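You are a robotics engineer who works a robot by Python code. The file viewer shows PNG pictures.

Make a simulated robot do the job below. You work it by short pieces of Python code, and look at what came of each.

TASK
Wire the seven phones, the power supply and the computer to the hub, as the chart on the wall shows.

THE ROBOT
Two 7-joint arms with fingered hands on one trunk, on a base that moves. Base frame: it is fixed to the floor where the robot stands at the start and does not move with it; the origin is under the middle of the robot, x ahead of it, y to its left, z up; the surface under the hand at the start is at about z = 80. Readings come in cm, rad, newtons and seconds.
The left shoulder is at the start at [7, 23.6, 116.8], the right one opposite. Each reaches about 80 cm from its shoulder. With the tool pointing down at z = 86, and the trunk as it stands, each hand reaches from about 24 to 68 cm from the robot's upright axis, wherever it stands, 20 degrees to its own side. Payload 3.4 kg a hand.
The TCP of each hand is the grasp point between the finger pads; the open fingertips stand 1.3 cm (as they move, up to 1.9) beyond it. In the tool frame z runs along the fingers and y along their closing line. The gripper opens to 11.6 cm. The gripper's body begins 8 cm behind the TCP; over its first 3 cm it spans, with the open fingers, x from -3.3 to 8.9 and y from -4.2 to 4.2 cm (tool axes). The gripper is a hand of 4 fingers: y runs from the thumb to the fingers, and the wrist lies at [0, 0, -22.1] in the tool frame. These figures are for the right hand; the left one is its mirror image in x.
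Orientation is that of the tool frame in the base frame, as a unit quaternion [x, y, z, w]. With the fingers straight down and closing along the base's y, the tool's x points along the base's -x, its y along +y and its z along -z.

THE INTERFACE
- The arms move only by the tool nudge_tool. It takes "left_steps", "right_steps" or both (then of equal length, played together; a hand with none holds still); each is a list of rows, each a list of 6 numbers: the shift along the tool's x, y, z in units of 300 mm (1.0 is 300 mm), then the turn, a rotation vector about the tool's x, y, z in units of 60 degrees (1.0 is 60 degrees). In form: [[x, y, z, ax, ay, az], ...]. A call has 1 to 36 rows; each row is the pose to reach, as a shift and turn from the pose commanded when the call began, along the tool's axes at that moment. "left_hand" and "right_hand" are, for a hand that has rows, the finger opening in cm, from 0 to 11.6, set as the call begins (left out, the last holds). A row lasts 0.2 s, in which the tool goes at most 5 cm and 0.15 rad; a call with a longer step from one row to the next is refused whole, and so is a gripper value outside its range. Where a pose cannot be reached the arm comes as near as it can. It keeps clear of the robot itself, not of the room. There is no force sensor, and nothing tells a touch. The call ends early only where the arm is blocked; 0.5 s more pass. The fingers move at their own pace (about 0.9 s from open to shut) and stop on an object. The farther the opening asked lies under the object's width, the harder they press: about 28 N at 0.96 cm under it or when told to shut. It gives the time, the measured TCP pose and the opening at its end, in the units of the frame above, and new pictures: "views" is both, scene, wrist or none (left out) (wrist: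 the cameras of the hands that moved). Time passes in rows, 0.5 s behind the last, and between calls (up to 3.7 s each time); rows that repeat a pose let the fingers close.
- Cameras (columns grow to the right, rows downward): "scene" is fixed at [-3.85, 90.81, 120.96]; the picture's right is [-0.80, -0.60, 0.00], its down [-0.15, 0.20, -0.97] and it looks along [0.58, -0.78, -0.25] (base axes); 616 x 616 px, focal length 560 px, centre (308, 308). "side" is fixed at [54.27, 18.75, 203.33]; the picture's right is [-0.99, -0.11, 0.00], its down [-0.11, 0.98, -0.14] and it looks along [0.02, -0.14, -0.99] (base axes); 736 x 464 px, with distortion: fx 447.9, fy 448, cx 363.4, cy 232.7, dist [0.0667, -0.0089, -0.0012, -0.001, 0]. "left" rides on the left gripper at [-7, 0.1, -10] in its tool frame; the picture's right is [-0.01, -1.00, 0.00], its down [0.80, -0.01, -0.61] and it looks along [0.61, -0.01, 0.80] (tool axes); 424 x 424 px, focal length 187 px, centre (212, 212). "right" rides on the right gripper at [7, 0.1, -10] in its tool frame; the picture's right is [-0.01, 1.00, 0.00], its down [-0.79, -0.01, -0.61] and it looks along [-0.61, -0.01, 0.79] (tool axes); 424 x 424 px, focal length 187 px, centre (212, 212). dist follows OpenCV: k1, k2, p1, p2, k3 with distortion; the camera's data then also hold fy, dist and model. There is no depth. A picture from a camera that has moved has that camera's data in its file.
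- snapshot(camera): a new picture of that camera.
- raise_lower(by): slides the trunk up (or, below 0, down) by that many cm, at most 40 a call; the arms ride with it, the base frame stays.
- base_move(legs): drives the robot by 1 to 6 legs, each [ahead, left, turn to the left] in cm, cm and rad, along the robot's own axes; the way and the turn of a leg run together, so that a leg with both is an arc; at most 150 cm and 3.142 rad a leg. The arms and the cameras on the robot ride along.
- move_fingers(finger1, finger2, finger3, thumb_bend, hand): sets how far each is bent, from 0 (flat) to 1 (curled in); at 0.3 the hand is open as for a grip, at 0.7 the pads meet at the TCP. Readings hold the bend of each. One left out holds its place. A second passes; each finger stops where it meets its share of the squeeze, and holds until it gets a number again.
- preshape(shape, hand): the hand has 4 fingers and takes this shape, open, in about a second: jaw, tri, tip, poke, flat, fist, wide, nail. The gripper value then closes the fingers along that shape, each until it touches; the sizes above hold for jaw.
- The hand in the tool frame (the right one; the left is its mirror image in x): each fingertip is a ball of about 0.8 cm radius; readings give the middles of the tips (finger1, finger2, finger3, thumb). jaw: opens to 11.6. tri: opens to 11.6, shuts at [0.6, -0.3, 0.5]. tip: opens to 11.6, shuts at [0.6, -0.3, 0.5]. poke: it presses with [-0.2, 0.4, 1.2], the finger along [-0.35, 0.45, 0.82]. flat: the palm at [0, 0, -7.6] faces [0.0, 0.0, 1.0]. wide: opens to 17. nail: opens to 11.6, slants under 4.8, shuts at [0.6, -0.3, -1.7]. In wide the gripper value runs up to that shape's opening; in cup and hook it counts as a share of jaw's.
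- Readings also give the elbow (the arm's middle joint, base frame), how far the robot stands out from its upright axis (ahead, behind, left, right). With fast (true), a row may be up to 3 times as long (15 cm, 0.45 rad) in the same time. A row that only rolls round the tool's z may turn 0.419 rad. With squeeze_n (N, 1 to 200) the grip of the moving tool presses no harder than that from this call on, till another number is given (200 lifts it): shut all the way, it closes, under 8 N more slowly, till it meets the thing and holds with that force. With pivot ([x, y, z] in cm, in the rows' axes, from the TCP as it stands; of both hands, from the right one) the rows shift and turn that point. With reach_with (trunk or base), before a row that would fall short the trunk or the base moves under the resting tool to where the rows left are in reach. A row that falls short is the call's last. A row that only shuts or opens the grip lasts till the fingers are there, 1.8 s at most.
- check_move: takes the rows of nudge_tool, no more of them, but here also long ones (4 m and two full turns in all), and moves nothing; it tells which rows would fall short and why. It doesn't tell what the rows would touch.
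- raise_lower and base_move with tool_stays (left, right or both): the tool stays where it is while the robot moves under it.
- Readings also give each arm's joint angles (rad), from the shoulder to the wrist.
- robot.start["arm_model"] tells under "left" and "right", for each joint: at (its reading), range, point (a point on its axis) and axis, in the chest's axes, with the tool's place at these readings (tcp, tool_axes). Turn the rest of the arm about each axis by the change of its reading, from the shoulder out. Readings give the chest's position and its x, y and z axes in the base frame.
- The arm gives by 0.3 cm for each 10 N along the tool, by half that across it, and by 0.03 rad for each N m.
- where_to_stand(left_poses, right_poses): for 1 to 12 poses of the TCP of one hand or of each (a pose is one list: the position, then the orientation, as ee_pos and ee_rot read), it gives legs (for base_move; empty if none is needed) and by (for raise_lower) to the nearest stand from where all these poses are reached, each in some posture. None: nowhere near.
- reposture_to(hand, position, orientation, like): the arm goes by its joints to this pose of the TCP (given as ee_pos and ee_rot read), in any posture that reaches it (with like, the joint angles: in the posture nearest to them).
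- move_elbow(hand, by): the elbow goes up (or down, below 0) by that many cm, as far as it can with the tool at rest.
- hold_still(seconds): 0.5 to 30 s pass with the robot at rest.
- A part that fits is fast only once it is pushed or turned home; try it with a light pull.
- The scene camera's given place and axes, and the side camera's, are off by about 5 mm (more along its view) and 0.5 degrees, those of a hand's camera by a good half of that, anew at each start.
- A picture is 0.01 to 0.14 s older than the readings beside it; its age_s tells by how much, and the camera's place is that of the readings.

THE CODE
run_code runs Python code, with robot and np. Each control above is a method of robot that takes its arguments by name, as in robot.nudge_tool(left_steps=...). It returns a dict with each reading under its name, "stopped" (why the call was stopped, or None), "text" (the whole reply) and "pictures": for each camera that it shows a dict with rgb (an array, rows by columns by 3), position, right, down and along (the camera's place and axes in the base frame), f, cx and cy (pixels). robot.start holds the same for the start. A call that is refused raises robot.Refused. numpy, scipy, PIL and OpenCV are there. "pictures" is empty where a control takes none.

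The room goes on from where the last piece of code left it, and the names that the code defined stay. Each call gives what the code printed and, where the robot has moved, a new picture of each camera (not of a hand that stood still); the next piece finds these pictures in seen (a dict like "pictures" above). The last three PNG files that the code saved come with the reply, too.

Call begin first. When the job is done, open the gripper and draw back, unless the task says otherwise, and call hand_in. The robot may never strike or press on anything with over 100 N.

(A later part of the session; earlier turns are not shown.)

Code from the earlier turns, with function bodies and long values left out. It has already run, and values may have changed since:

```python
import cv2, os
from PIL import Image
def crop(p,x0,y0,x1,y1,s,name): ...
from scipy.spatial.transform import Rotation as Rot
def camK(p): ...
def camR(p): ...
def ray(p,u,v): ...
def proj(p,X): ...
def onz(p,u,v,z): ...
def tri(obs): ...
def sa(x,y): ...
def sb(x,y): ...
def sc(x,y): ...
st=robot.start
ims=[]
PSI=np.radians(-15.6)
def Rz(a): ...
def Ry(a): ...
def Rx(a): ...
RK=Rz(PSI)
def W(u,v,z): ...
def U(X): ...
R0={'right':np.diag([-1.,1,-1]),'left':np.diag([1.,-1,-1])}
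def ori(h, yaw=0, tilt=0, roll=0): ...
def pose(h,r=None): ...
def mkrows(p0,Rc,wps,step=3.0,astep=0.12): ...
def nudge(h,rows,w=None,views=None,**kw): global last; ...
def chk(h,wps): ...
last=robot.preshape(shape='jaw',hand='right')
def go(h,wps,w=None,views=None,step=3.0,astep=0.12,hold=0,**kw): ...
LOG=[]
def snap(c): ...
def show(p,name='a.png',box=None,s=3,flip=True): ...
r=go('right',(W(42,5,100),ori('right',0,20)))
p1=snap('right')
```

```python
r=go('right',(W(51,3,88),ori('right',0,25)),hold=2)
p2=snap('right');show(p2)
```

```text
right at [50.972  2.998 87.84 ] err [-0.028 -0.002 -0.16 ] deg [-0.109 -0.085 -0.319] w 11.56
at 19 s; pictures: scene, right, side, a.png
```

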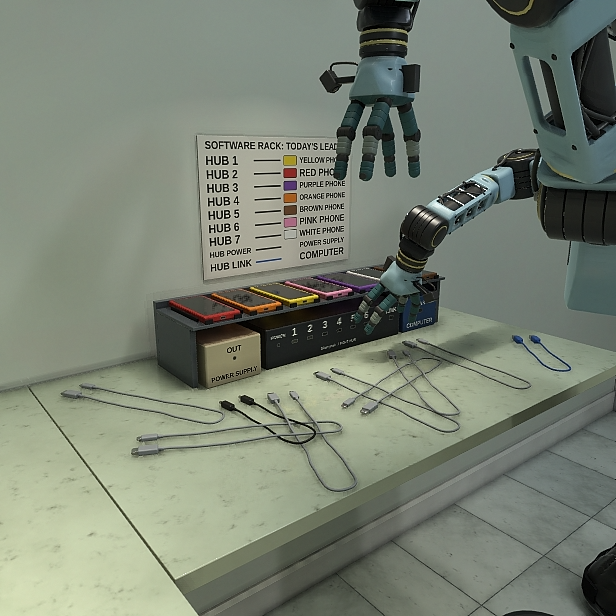

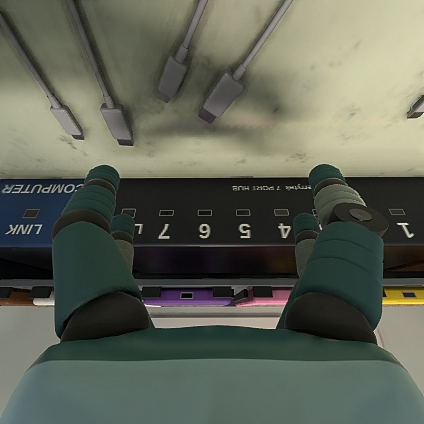

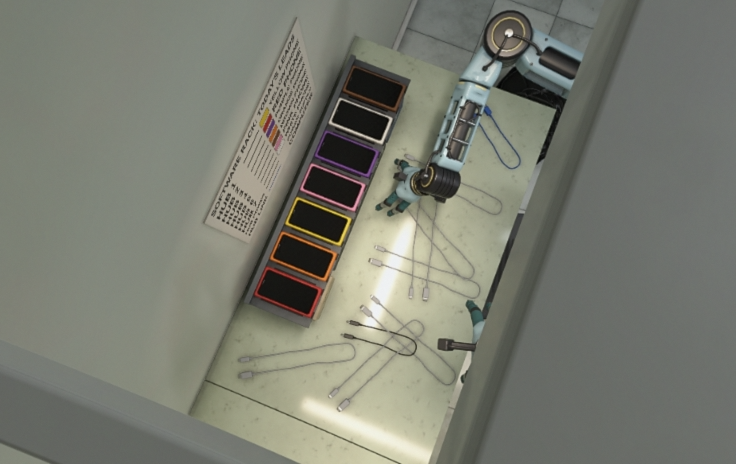

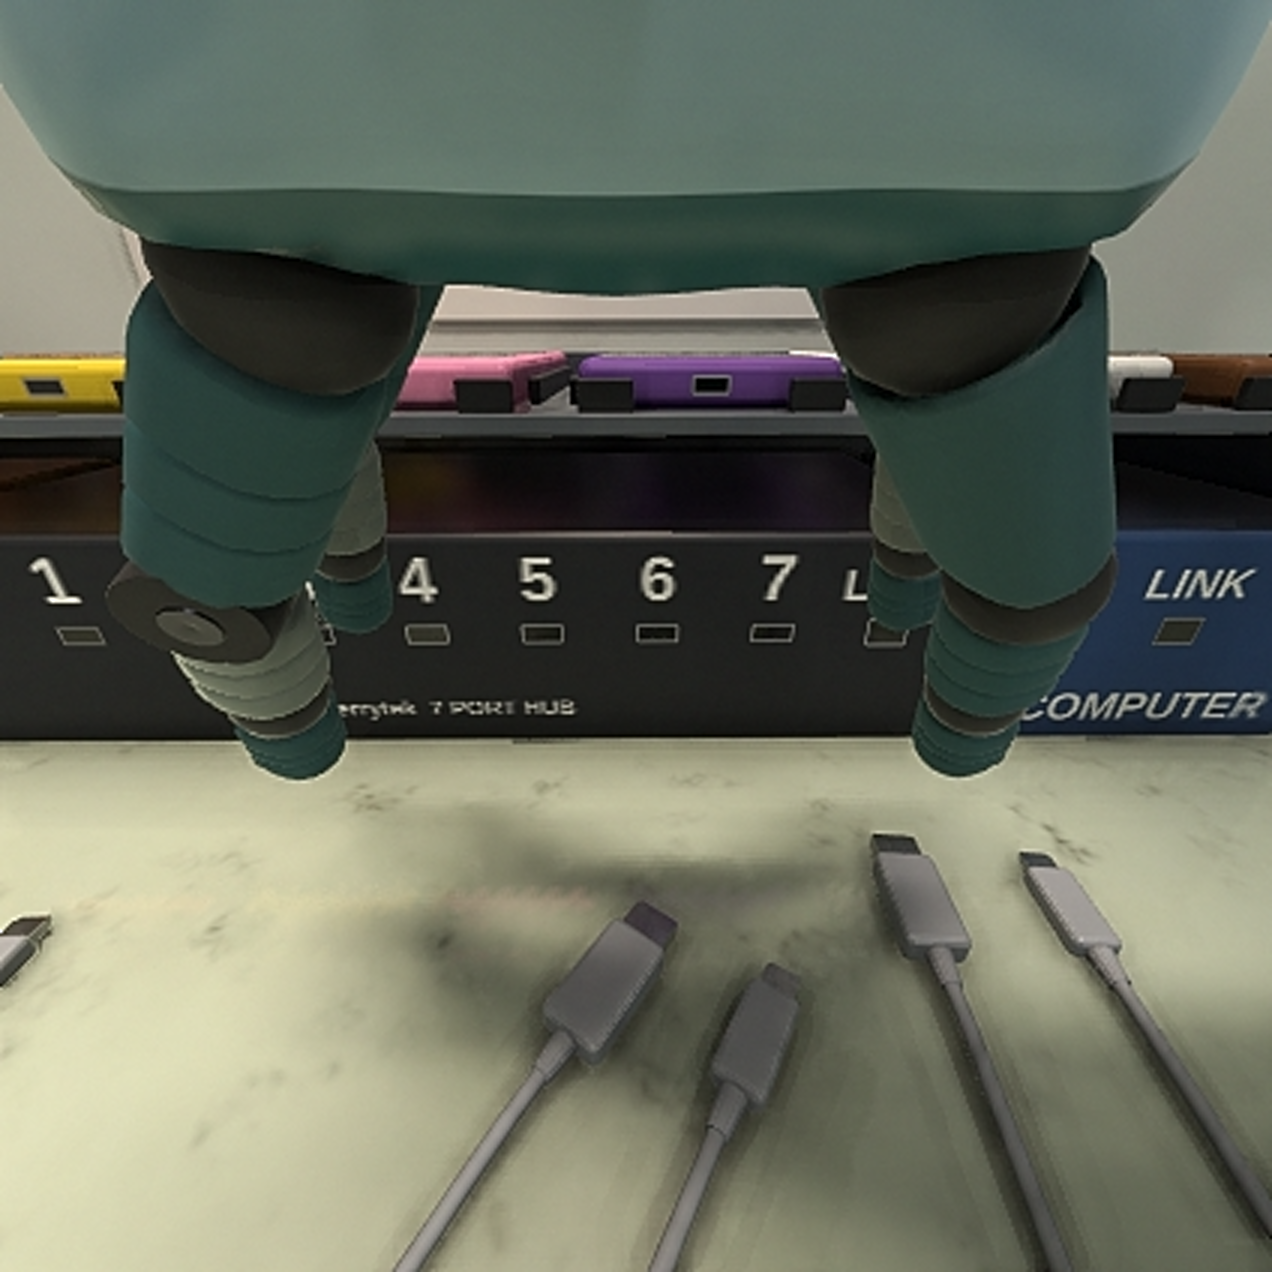

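```python
def fl(p,x,y,s=3): return (p,423.5-(x+0.5)/s+0.0,423.5-(y+0.5)/s+0.0)
for n,a,b in [('4',(547,712),(427,634)),('5',(614,712),(543,633)),('6',(681,712),(657,633)),('7',(747,712),(772,633)),('L',(814,712),(886,633)),('purple',(713,596),(711,384)),('A tip',(807,830),(893,834)),('A rear',(820,890),(940,950))]:
    X,e=tri([fl(p1,*a),fl(p2,*b)]);print(n,U(X),e)
show(p2,'a.png',(100,190,330,310),6)
```

```text
4 [57.417  9.979 85.186] [0.012, 0.012]
5 [57.237  6.013 85.29 ] [0.004, 0.004]
6 [57.185  2.128 85.288] [0.066, 0.066]
7 [57.379 -1.808 85.12 ] [0.07, 0.07]
L [57.618 -5.87  84.922] [0.095, 0.095]
purple [57.483  0.744 92.899] [0.056, 0.056]
A tip [52.418 -4.757 80.823] [0.106, 0.106]
A rear [49.353 -4.81  79.964] [0.109, 0.109]
at 19 s; pictures: a.png
```

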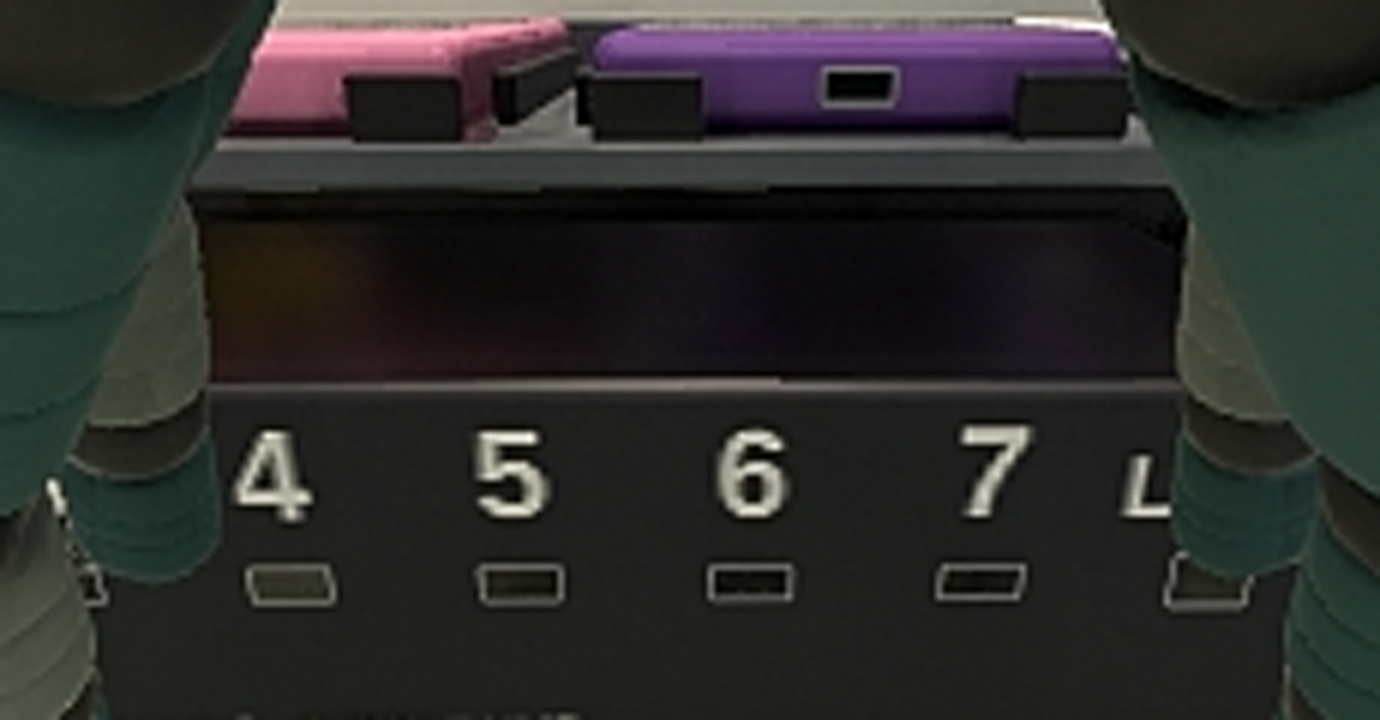

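```python
CAL=[]
def snapc(h):
    r=robot.snapshot(camera=h); p=r['pictures'][h]; p['tcp']=pose(h,r); p['tips']=np.array(r[h+'_fingertips']); p['hand']=h; p['q']=r[h+'_joint angles']; LOG.append((h,p)); return p
print(robot.snapshot(camera='right').keys())
poses=[(51,-6,89,0,25),(51,-15,89,0,25),(51,-15,95,0,10),(52,-8,97,-20,0),(51,0,89,25,15),(52,6,87,0,0),(51,10,89,-25,25),(51,14,96,0,10),(52,20,88,10,30),(51,26,90,20,20)]
for q in poses:
    t=chk('right',[(W(*q[:3]),ori('right',*q[3:]))]);print(q,t.split('\n')[0])
```

```text
dict_keys(['stopped', 'text', 'taken', 'pictures'])
(51, -6, 89, 0, 25) every row is in reach
(51, -15, 89, 0, 25) every row is in reach
(51, -15, 95, 0, 10) every row is in reach
(52, -8, 97, -20, 0) every row is in reach
(51, 0, 89, 25, 15) every row is in reach
(52, 6, 87, 0, 0) every row is in reach
(51, 10, 89, -25, 25) every row is in reach
(51, 14, 96, 0, 10) every row is in reach
(52, 20, 88, 10, 30) every row is in reach
(51, 26, 90, 20, 20) every row is in reach
at 19 s; pictures: scene, side
```

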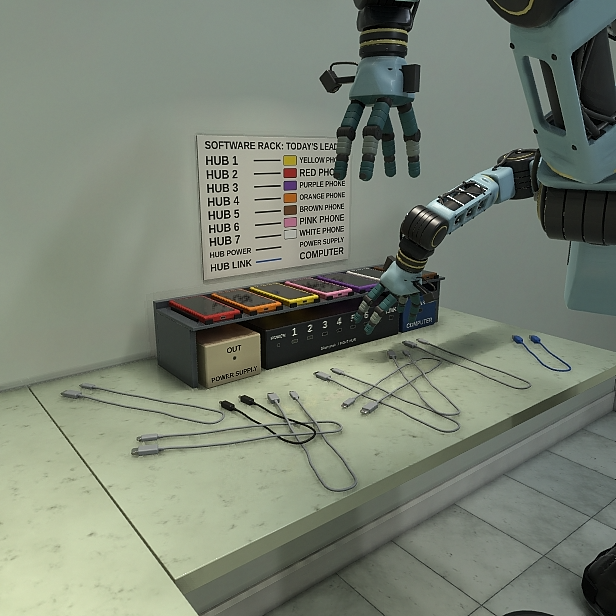

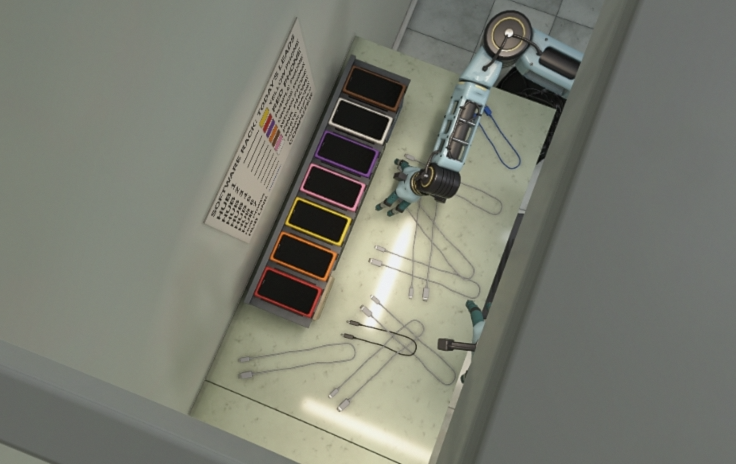

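```python
def pic(h,r=None):
    r=r or last
    p=r['pictures'][h]; p['tcp']=pose(h,r); p['tips']=np.array(r[h+'_fingertips']); p['hand']=h; p['q']=r[h+'_joint angles']; p['t']=r['t']; return p
poses=[(51,3,88,0,25),(51,-6,89,0,25),(51,-15,89,0,25),(51,-15,95,0,10),(49,-8,97,-20,0),(48.5,0,89,25,15),(51,6,87,0,0),(48.5,10,89,-25,25),(51,4,96,0,10),(51,14,96,0,10),(50,20,88,10,30),(49,26,90,20,20),(51,30,95,0,15),(51,34,88,0,25)]
for q in poses:
    r=go('right',(W(*q[:3]),ori('right',*q[3:])),hold=3,views='wrist')
    CAL.append(pic('right'))
    if r['stopped']:break
def sheet(ps,name,nc=4,s=1,flip=True):
    ims=[cv2.resize(p['rgb'][::-1,::-1] if flip else p['rgb'],None,fx=s,fy=s,interpolation=cv2.INTER_CUBIC) for p in ps]
    while len(ims)%nc: ims.append(np.zeros_like(ims[0]))
    Image.fromarray(np.vstack([np.hstack(ims[i:i+nc]) for i in range(0,len(ims),nc)])).save(name)
sheet(CAL,'a.png')
print(r['text'])
```

```text
right at [51.196  2.936 87.95 ] err [ 0.196 -0.064 -0.05 ] deg [ 0.014 -0.068  0.173] w 11.56
right at [50.981 -5.887 89.21 ] err [-0.019  0.113  0.21 ] deg [ 0.002 -0.07  -0.295] w 11.56
right at [ 51.157 -15.068  88.91 ] err [ 0.157 -0.068 -0.09 ] deg [ 0.125 -0.053  0.198] w 11.56
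right at [ 50.95  -15.074  94.89 ] err [-0.05  -0.074 -0.11 ] deg [-0.078  0.26   0.244] w 11.56
right at [49.091 -7.931 97.   ] err [0.091 0.069 0.   ] deg [-0.004 -0.115 -0.4  ] w 11.56
right at [48.417  0.135 89.02 ] err [-0.083  0.135  0.02 ] deg [ 0.058 -0.091  0.091] w 11.56
right at [51.111  6.068 86.96 ] err [ 0.111  0.068 -0.04 ] deg [-0.145  0.212  0.199] w 11.56
right at [48.316 10.054 88.98 ] err [-0.184  0.054 -0.02 ] deg [ 0.409  0.062 -0.202] w 11.56
right at [50.989  3.864 96.2  ] err [-0.011 -0.136  0.2  ] deg [-0.247 -0.109  0.115] w 11.56
right at [51.044 14.044 96.01 ] err [0.044 0.044 0.01 ] deg [-0.341 -0.121 -0.121] w 11.56
right at [49.745 20.181 88.05 ] err [-0.255  0.181  0.05 ] deg [0.374 0.15  0.129] w 11.56
right at [49.194 26.173 89.88 ] err [ 0.194  0.173 -0.12 ] deg [-0.093 -0.207 -0.237] w 11.56
right at [50.178 28.078 92.58 ] err [-0.822 -1.922 -2.42 ] deg [ 0.277 -2.151  9.58 ] w 11.56
right at [50.203 28.397 92.62 ] err [-0.797 -5.603  4.62 ] deg [-0.144  7.535  8.958] w 11.56
t: 41.7
left_ee_pos: [33.18, 24.54, 119.49]
left_ee_rot: [-0.001, 1.0, -0.001, -0.002]
left_gripper_width: 11.61
left_shape: jaw
left_bend: [0.3, 0.3, 0.3, 0.3]
left_fingertips: [[-1.88, 6.57, 0.49], [1.9, 6.62, 0.46], [1.86, -6.64, 0.51], [-1.9, -6.56, 0.55]]
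left_joint angles: [0.024, 2.334, 0.585, 1.99, -0.634, 1.674, -0.869]
left_elbow: [8.84, 42.06, 136.39]
right_ee_pos: [55.99, 13.85, 92.62]
right_ee_rot: [0.058, 0.987, -0.005, 0.152]
right_gripper_width: 11.56
right_shape: jaw
right_bend: [0.3, 0.3, 0.3, 0.3]
right_fingertips: [[1.93, 6.58, 0.49], [-1.93, 6.55, 0.41], [-1.91, -6.7, 0.35], [1.9, -6.57, 0.56]]
right_joint angles: [1.515, -0.403, -1.578, 0.625, 1.25, -1.407, -0.398]
right_elbow: [30.97, -10.28, 114.74]
right hand out of reach, approached as far as the arm can: row 1 (row 1: joint 2 at its end (1 is at the shoulder); short by 2.2 cm and 0.052 rad)
right joints allow a turn about the tool's z of: [3.316, -2.618]
trunk travel left (down, up): [-67.1, 26.9]
robot x, y, heading: [-0.04, -0.03, 0.003]
stands out: [59.7, 26.3, 50.3, 30.3]
chest position: [0.2, 0.19, 116.16]
chest axes: [[1.0, 0.0, -0.0023], [0.0, 1.0, -0.0016], [0.0023, 0.0016, 1.0]]
at 42 s; pictures: scene, right, side, a.png
```

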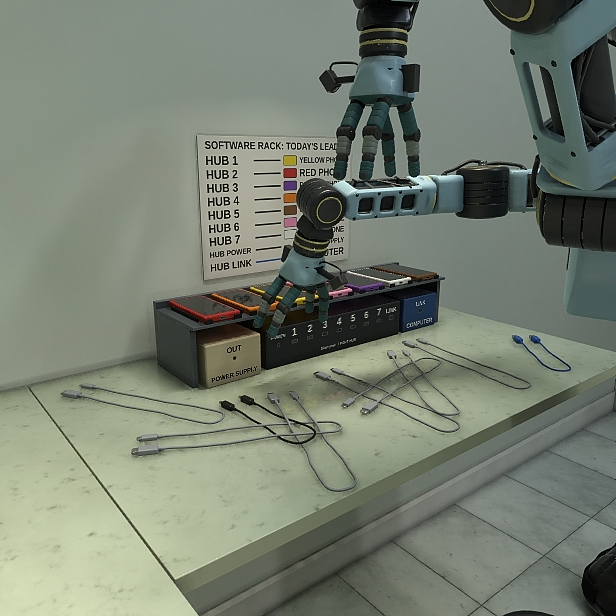

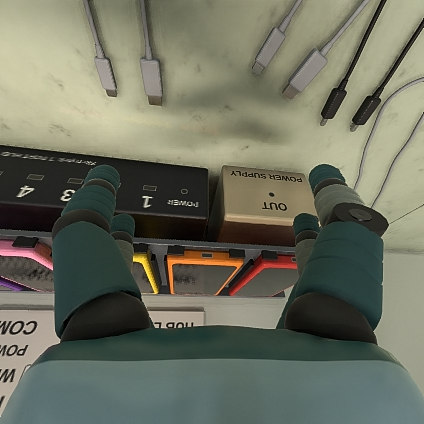

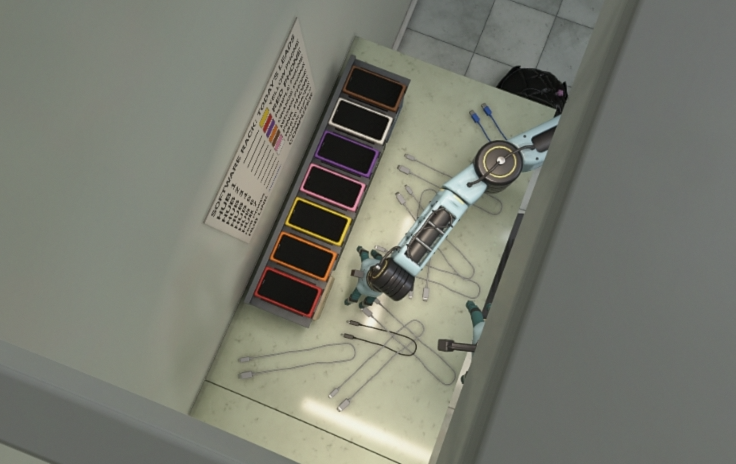

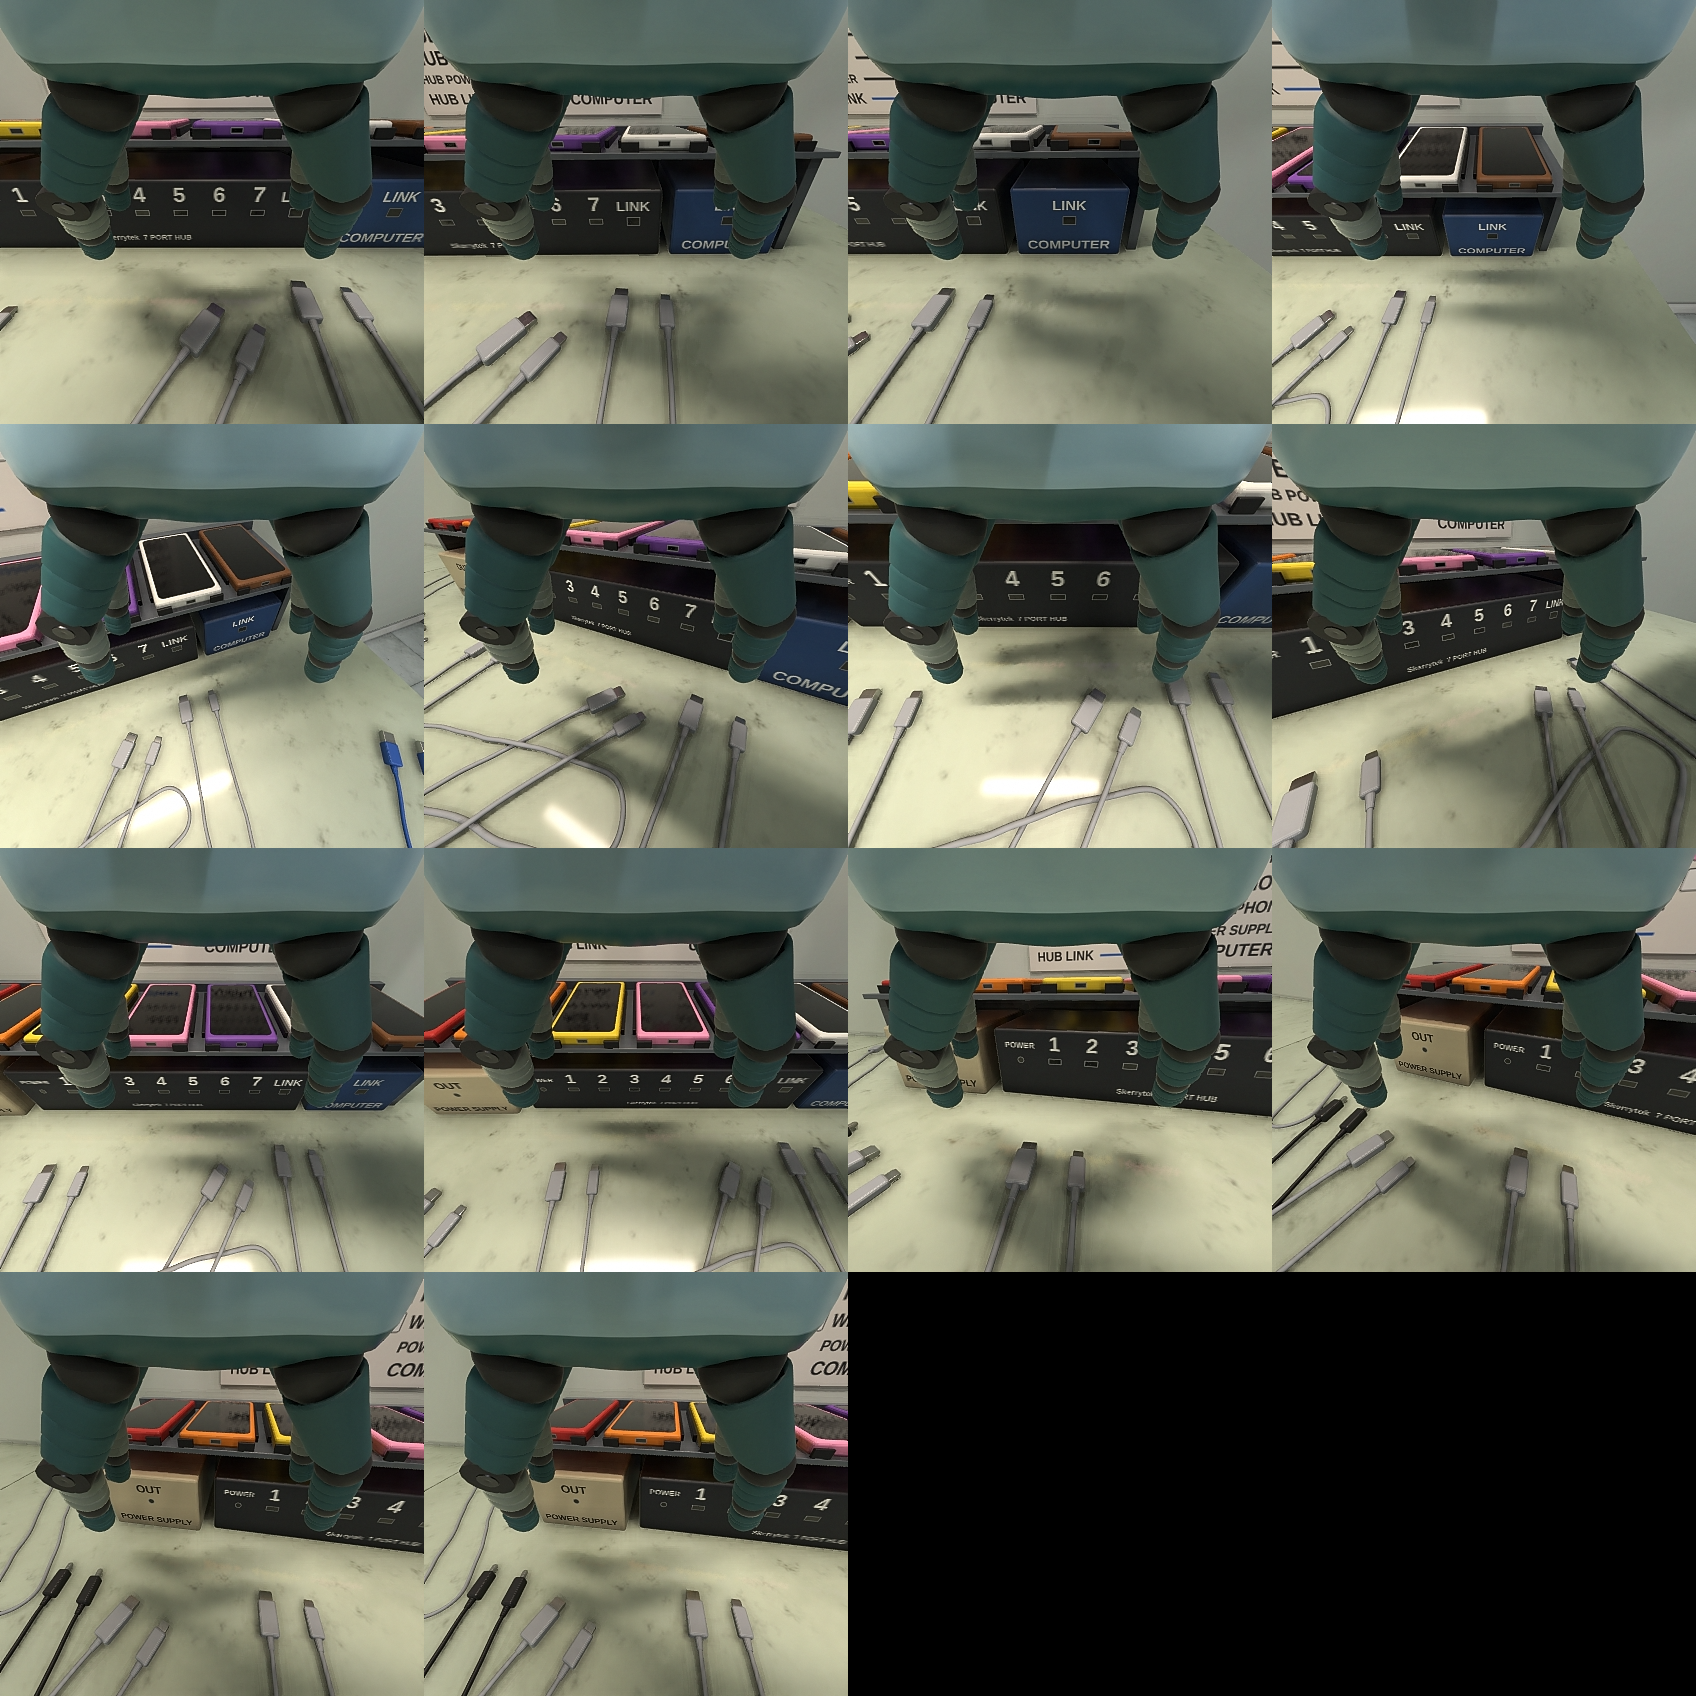

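```python
r=go('right',(W(46,0,98),ori('right',0,15)),hold=2)
def rect(p,o,ax,ay,w,h,res=0.02,interp=cv2.INTER_CUBIC):
    # o: rack coords of centre, ax/ay: rack-axes of the picture's right/down
    nx,ny=int(round(w/res))+1,int(round(h/res))+1
    gx,gy=np.meshgrid((np.arange(nx)-(nx-1)/2)*res,(np.arange(ny)-(ny-1)/2)*res)
    X=np.array(o,float)+gx[...,None]*np.array(ax,float)+gy[...,None]*np.array(ay,float)
    uv=proj(p,X.reshape(-1,3)@RK.T).reshape(ny,nx,2).astype(np.float32)-0.5
    return cv2.remap(p['rgb'],uv[...,0],uv[...,1],interp)
def face(p,u,v,z,w,h,res=0.02): return rect(p,(u,v,z),(0,-1,0),(0,0,-1),w,h,res)
ims=[face(p,57.3,10,86,62,4.5,0.035) for p in CAL[:13]]
Image.fromarray(np.vstack(ims)).save('a.png')
```

```text
right at [46.052 -0.245 97.94 ] err [ 0.052 -0.245 -0.06 ] deg [-0.24  -0.115 -0.087] w 11.56
at 45 s; pictures: scene, right, side, a.png
```

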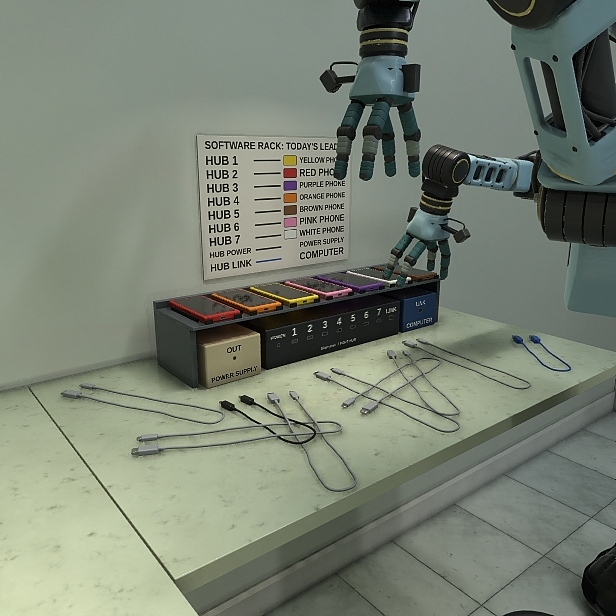

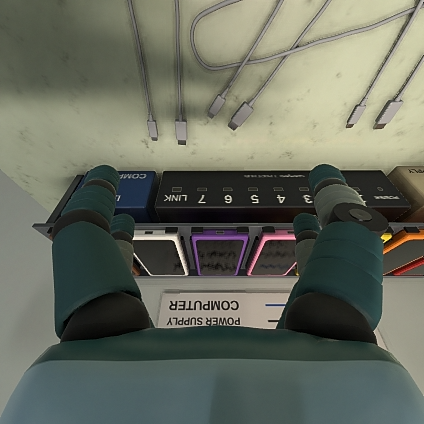

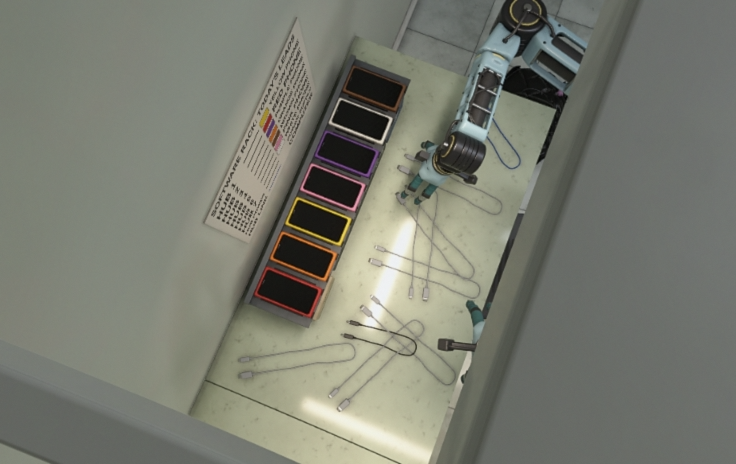

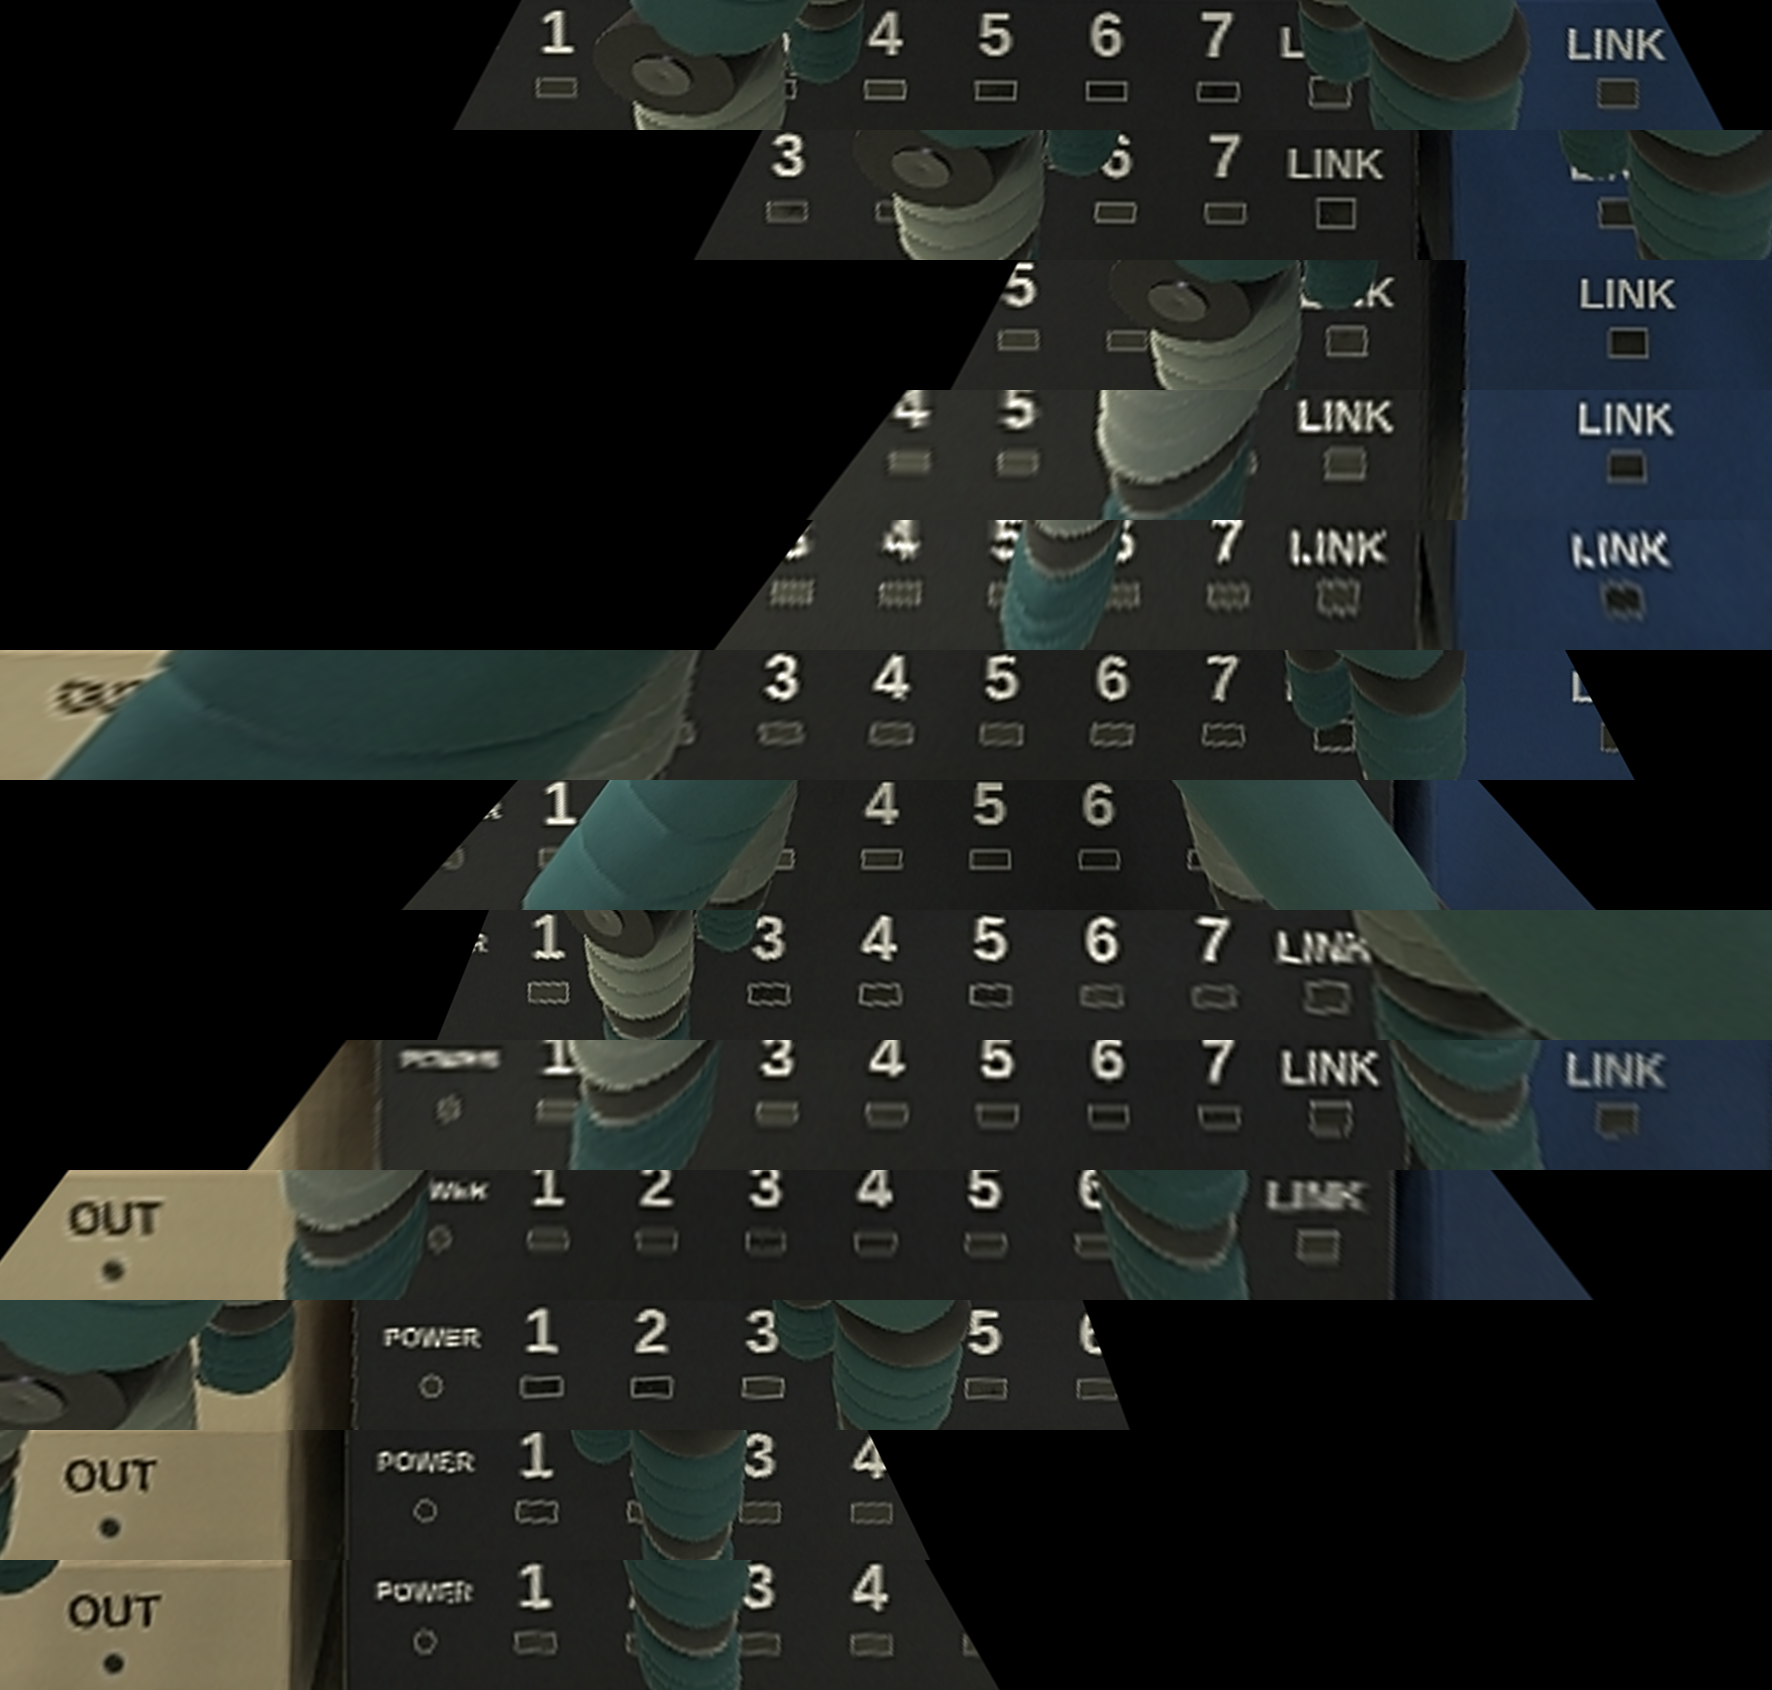

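```python
from scipy.optimize import least_squares
man={0:{'1':(556,87),'4':(885,90),'5':(995,90),'6':(1106,91),'7':(1218,92),'CL':(1617,93)},
1:{'3':(787,211),'6':(1115,212),'7':(1225,213),'L':(1336,213)},
2:{'5':(1018,340),'6':(1127,340),'L':(1346,342),'CL':(1627,343)},
3:{'4':(908,461),'5':(1017,462),'L':(1344,464),'CL':(1626,467)},
4:{'3':(791,593),'4':(900,594),'7':(1228,596),'L':(1338,597),'CL':(1622,601)},
5:{'3':(781,733),'4':(891,734),'5':(1001,734),'6':(1112,735),'7':(1223,735)},
6:{'4':(881,858),'5':(990,859),'6':(1098,860)},
7:{'1':(548,992),'3':(769,993),'4':(880,995),'5':(990,995),'6':(1101,996),'7':(1214,997),'L':(1327,997)},
8:{'P':(449,1109),'3':(776,1112),'4':(886,1114),'5':(997,1115),'6':(1108,1116),'7':(1219,1117),'L':(1330,1118),'CL':(1616,1120)},
9:{'OUT':(113,1270),'P':(440,1239),'1':(548,1240),'2':(657,1241),'3':(766,1242),'4':(875,1243),'5':(985,1244),'L':(1318,1246)},
10:{'P':(431,1386),'1':(541,1386),'2':(651,1387),'3':(763,1388),'5':(986,1388)},
11:{'OUT':(110,1528),'P':(425,1511),'1':(536,1512),'4':(871,1513)},
12:{'OUT':(114,1664),'P':(425,1641),'1':(535,1642),'4':(871,1644)}}
OBS=[]
for i,d in man.items():
    for n,(x,y) in d.items():
        X=W(57.3,10-(x-885.5)*.035,86-(y-130*i-64.5)*.035)
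        OBS.append((i,n,proj(CAL[i],X)[0]))
def corrected(p,he,dp=None):
    # he: camera-frame correction [t(3), rot(3)]; dp: TCP pose correction in base frame
    q=dict(p); Rc=camR(p).T; Rc=Rot.from_matrix(Rc).as_matrix(); c=np.array(p['position'],float)
    c=c+Rc@he[:3]; Rc=Rc@Rot.from_rotvec(he[3:6]).as_matrix()
    if dp is not None:
        dR=Rot.from_rotvec(dp[3:6]).as_matrix(); t=p['tcp'][0]
        c=t+dp[:3]+dR@(c-t); Rc=dR@Rc
    q['position']=c;q['right'],q['down'],q['along']=Rc.T;return q
def BA(CAL,OBS,init,sp=0.07,sr=0.003,spx=0.3):
    names=sorted(set(o[1] for o in OBS)); N=len(CAL)
    x0=np.concatenate([np.zeros(12),np.zeros(6*N),np.concatenate([init[n] for n in names])])
    by={}
    for i,n,uv in OBS: by.setdefault(i,[]).append((names.index(n),uv))
    def f(x):
        he={'right':x[:6],'left':x[6:12]};dp=x[12:12+6*N].reshape(N,6);X=x[12+6*N:].reshape(-1,3)@RK.T
        res=[]
        for i,l in by.items():
            q=corrected(CAL[i],he[CAL[i]['hand']],dp[i])
            res.append(((proj(q,X[[a for a,_ in l]])-np.array([b for _,b in l]))/spx).ravel())
        res.append((dp/np.array([sp]*3+[sr]*3)).ravel()); res.append(x[:12]/np.array(([.3]*3+[.005]*3)*2))
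        return np.concatenate(res)
    s=least_squares(f,x0,x_scale='jac',loss='soft_l1',f_scale=2)
    x=s.x; n=2*len(OBS)
    cov=np.linalg.inv(s.jac.T@s.jac); sd=np.sqrt(np.diag(cov))
    return dict(he={'right':x[:6],'left':x[6:12]},dp=x[12:12+6*N].reshape(N,6),X=dict(zip(names,x[12+6*N:].reshape(-1,3))),rms=np.sqrt(np.mean(s.fun[:n]**2))*spx,sd=sd,sdX=dict(zip(names,sd[12+6*N:].reshape(-1,3))),res=s.fun[:n].reshape(-1,2)*spx,order=[(i,names[a]) for i,l in by.items() for a,_ in l])
init={n:np.array([58,10,85.]) for _,n,_ in OBS}
B=BA(CAL[:13],OBS,init)
print(B['rms'],B['he'],B['sd'][:6]);print(B['dp']*[1,1,1,57,57,57])
for n in B['X']:print(n,B['X'][n],B['sdX'][n])
```

```text
0.0906115683972076 {'right': array([-0.14 , -0.193, -0.047, -0.002,  0.004, -0.003]), 'left': array([ 0.,  0., -0., -0.,  0., -0.])} [0.111 0.157 0.103 0.003 0.002 0.002]
[[ 0.041 -0.033  0.145 -0.053 -0.074  0.028]
 [-0.033 -0.002 -0.031  0.048  0.023  0.014]
 [-0.034  0.039 -0.039 -0.025  0.053  0.057]
 [ 0.003 -0.016 -0.034 -0.056  0.032 -0.019]
 [ 0.019 -0.003  0.072  0.041 -0.099  0.037]
 [ 0.01   0.021 -0.004  0.005  0.001  0.004]
 [-0.076 -0.113 -0.024 -0.077  0.047 -0.036]
 [ 0.016  0.035 -0.007 -0.017  0.009  0.052]
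 [ 0.067  0.032 -0.068 -0.087  0.007 -0.027]
 [-0.07   0.019  0.029  0.017  0.051 -0.005]
 [ 0.002  0.009  0.026  0.034 -0.032  0.018]
 [ 0.008 -0.03  -0.055  0.069  0.019 -0.015]
 [ 0.039  0.019  0.029  0.049 -0.061  0.02 ]]
1 [57.726 22.117 84.917] [0.117 0.118 0.157]
2 [57.735 18.14  84.892] [0.136 0.121 0.164]
3 [57.698 14.137 84.908] [0.1   0.12  0.152]
4 [57.684 10.144 84.905] [0.096 0.12  0.149]
5 [57.696  6.167 84.892] [0.092 0.122 0.151]
6 [57.703  2.187 84.875] [0.093 0.123 0.151]
7 [57.679 -1.824 84.878] [0.1   0.121 0.153]
CL [ 57.639 -16.007  84.9  ] [0.119 0.124 0.162]
L [57.67  -5.819 84.894] [0.099 0.122 0.153]
OUT [56.808 36.733 84.937] [0.184 0.184 0.199]
P [57.721 26.088 84.935] [0.128 0.124 0.159]
at 45 s; pictures: none, as the robot has not moved
```

```python
for b in [0.15,0.0]:
    last=robot.move_fingers(finger1=b,thumb_bend=b,finger2=0.6,finger3=0.6,hand='right')
    print(b,last['right_fingertips'],last['right_gripper_width'],last['right_bend'])
pL,RL=pose('left')
for sgn in (1,-1):
    mid=(W(32,36,110),Rz(sgn*np.pi/2)@RL)
    print(sgn,chk('left',[mid,(W(42,36,100),ori('left',0,15))]))
print(last['text'])
```

```text
0.15 [[1.95, 8.01, -0.26], [-1.87, 2.87, 0.84], [-1.9, -2.88, 0.78], [1.93, -8.06, -0.2]] 14.46 [0.15, 0.55, 0.55, 0.15]
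0.0 [[1.89, 9.17, -1.14], [-1.94, 2.36, 0.53], [-1.86, -2.3, 0.49], [1.94, -9.19, -1.1]] 16.84 [0.0, 0.6, 0.6, 0.01]
1 every row is in reach
left fingertips at the last pose, as now bent (base frame): [[46.8, 17.5, 99.0], [50.3, 16.5, 100.0], [53.9, 29.2, 100.1], [50.3, 30.2, 99.1]]
-1 every row is in reach
left fingertips at the last pose, as now bent (base frame): [[46.8, 17.5, 99.0], [50.3, 16.5, 100.0], [53.9, 29.2, 100.1], [50.3, 30.2, 99.1]]
t: 47.4
left_ee_pos: [33.05, 24.36, 119.54]
left_ee_rot: [-0.001, 1.0, -0.001, -0.002]
left_gripper_width: 11.61
left_shape: jaw
left_bend: [0.3, 0.3, 0.3, 0.3]
left_fingertips: [[-1.88, 6.57, 0.49], [1.9, 6.62, 0.46], [1.86, -6.64, 0.51], [-1.9, -6.56, 0.55]]
left_joint angles: [0.024, 2.327, 0.581, 1.995, -0.639, 1.67, -0.867]
left_elbow: [9.07, 42.34, 136.53]
right_ee_pos: [44.32, -12.64, 97.9]
right_ee_rot: [0.135, 0.982, -0.019, 0.13]
right_gripper_width: 16.84
right_shape: fingers
right_bend: [0.0, 0.6, 0.6, 0.01]
right_fingertips: [[1.89, 9.17, -1.14], [-1.94, 2.36, 0.53], [-1.86, -2.3, 0.49], [1.94, -9.19, -1.1]]
right_joint angles: [1.56, 0.735, -1.463, 2.087, 1.347, -1.676, 0.031]
right_elbow: [29.32, -39.83, 116.67]
trunk travel left (down, up): [-67.1, 26.9]
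robot x, y, heading: [-0.04, -0.03, 0.003]
stands out: [47.8, 26.3, 50.2, 46.1]
chest position: [0.26, 0.12, 116.44]
chest axes: [[1.0, 0.0, -0.0021], [0.0, 1.0, -0.0003], [0.0021, 0.0003, 1.0]]
at 47 s; pictures: scene, right, side
```

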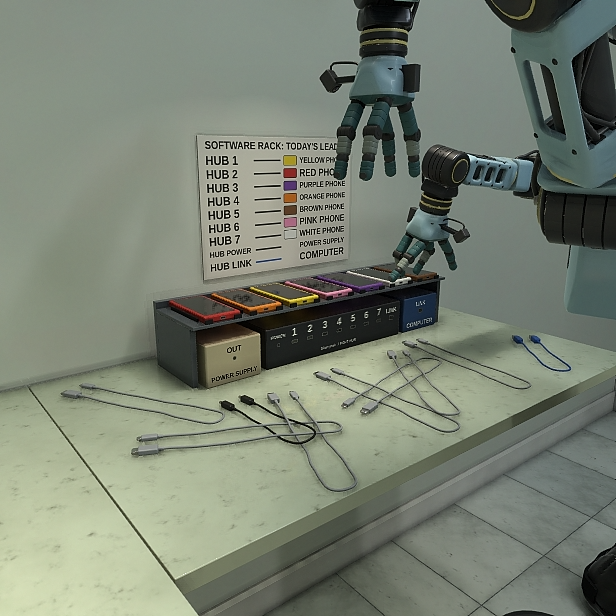

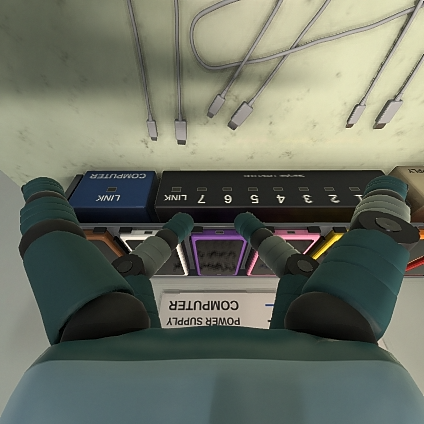

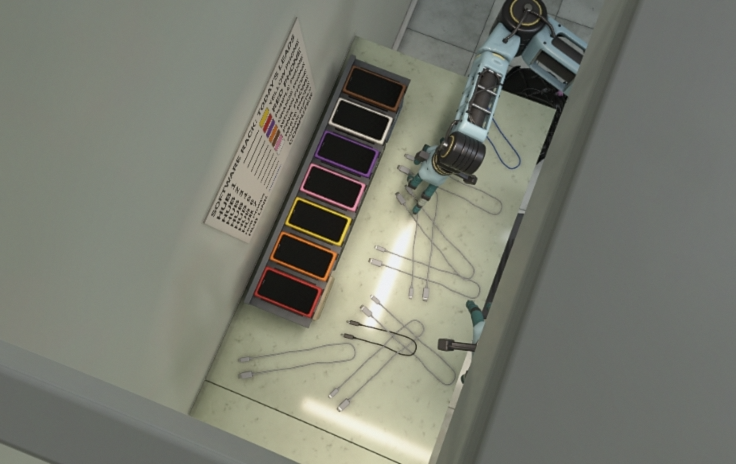

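```python
AM=robot.start['arm_model']
def fk(h,q,full=False):
    m=AM[h];R=np.eye(3);t=np.zeros(3);pts=[]
    for i in range(7):
        a=np.array(m['axis'][i]);a=a/np.linalg.norm(a);c=np.array(m['point'][i])
        pts.append(R@c+t)
        Ri=Rot.from_rotvec(a*(q[i]-m['at'][i])).as_matrix()
        t=t+R@(c-Ri@c);R=R@Ri
    p=R@np.array(m['tcp'])+t;Rt=R@np.array(m['tool_axes']).T
    return (p,Rt,np.array(pts)) if full else (p,Rt)
import itertools
qr=np.array(last['right_joint angles']);pr,Rr_=fk('right',qr)
print(pr+last['chest position'],pose('right')[0])
M=np.diag([1,-1,1.])
for s in itertools.product([1,-1],repeat=4):
    q=qr*np.array([1,1,s[0],1,s[1],s[2],s[3]]);p,R=fk('left',q)
    if np.linalg.norm(p-M@pr)<1: print(s,p,'\n',R,'\n',M@Rr_@np.diag([-1,1,1]))
```

```text
[ 44.17  -12.504  98.119] [ 44.32 -12.64  97.9 ]
(1, 1, 1, 1) [ 43.892  12.508 -18.312] 
 [[ 0.928  0.271  0.254]
 [ 0.261 -0.963  0.073]
 [ 0.264 -0.002 -0.964]] 
 [[ 0.928  0.271  0.254]
 [ 0.262 -0.962  0.072]
 [ 0.264 -0.001 -0.965]]
(1, 1, 1, -1) [ 43.892  12.508 -18.312] 
 [[ 0.943  0.213  0.254]
 [ 0.201 -0.977  0.073]
 [ 0.264 -0.018 -0.964]] 
 [[ 0.928  0.271  0.254]
 [ 0.262 -0.962  0.072]
 [ 0.264 -0.001 -0.965]]
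at 47 s; pictures: none, as the robot has not moved
```

```python
def quat(R): return [float(x) for x in Rot.from_matrix(R).as_quat()]
try:
    last=robot.reposture_to(hand='left',position=[float(x) for x in W(36,36,112)],orientation=quat(ori('left',0,10)),like=[1.6,0.7,-1.4,2.0,1.5,-1.7,0.0])
    print(last['text'])
except robot.Refused as e: print('refused',e)
```

```text
t: 52.5
left_ee_pos: [44.38, 24.93, 111.9]
left_ee_rot: [0.987, -0.134, 0.087, 0.011]
left_gripper_width: 11.62
left_shape: jaw
left_bend: [0.3, 0.3, 0.3, 0.3]
left_fingertips: [[-1.88, 6.57, 0.49], [1.9, 6.62, 0.46], [1.86, -6.64, 0.51], [-1.9, -6.56, 0.55]]
left_joint angles: [2.204, 1.087, -1.749, 1.93, 1.881, -1.677, -0.99]
left_elbow: [19.59, 46.32, 125.13]
right_ee_pos: [44.32, -12.62, 97.91]
right_ee_rot: [0.135, 0.982, -0.02, 0.13]
right_gripper_width: 16.84
right_shape: fingers
right_bend: [0.0, 0.6, 0.6, 0.01]
right_fingertips: [[1.89, 9.17, -1.14], [-1.94, 2.36, 0.53], [-1.86, -2.3, 0.49], [1.94, -9.19, -1.1]]
right_joint angles: [1.552, 0.735, -1.457, 2.089, 1.342, -1.679, 0.033]
right_elbow: [29.07, -39.88, 116.51]
trunk travel left (down, up): [-67.1, 26.9]
robot x, y, heading: [-0.04, -0.03, 0.003]
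stands out: [49.1, 26.3, 53.4, 46.1]
chest position: [0.25, 0.04, 116.6]
chest axes: [[1.0, 0.0, -0.0025], [0.0, 1.0, -0.0005], [0.0025, 0.0005, 1.0]]
at 53 s; pictures: scene, left, side
```

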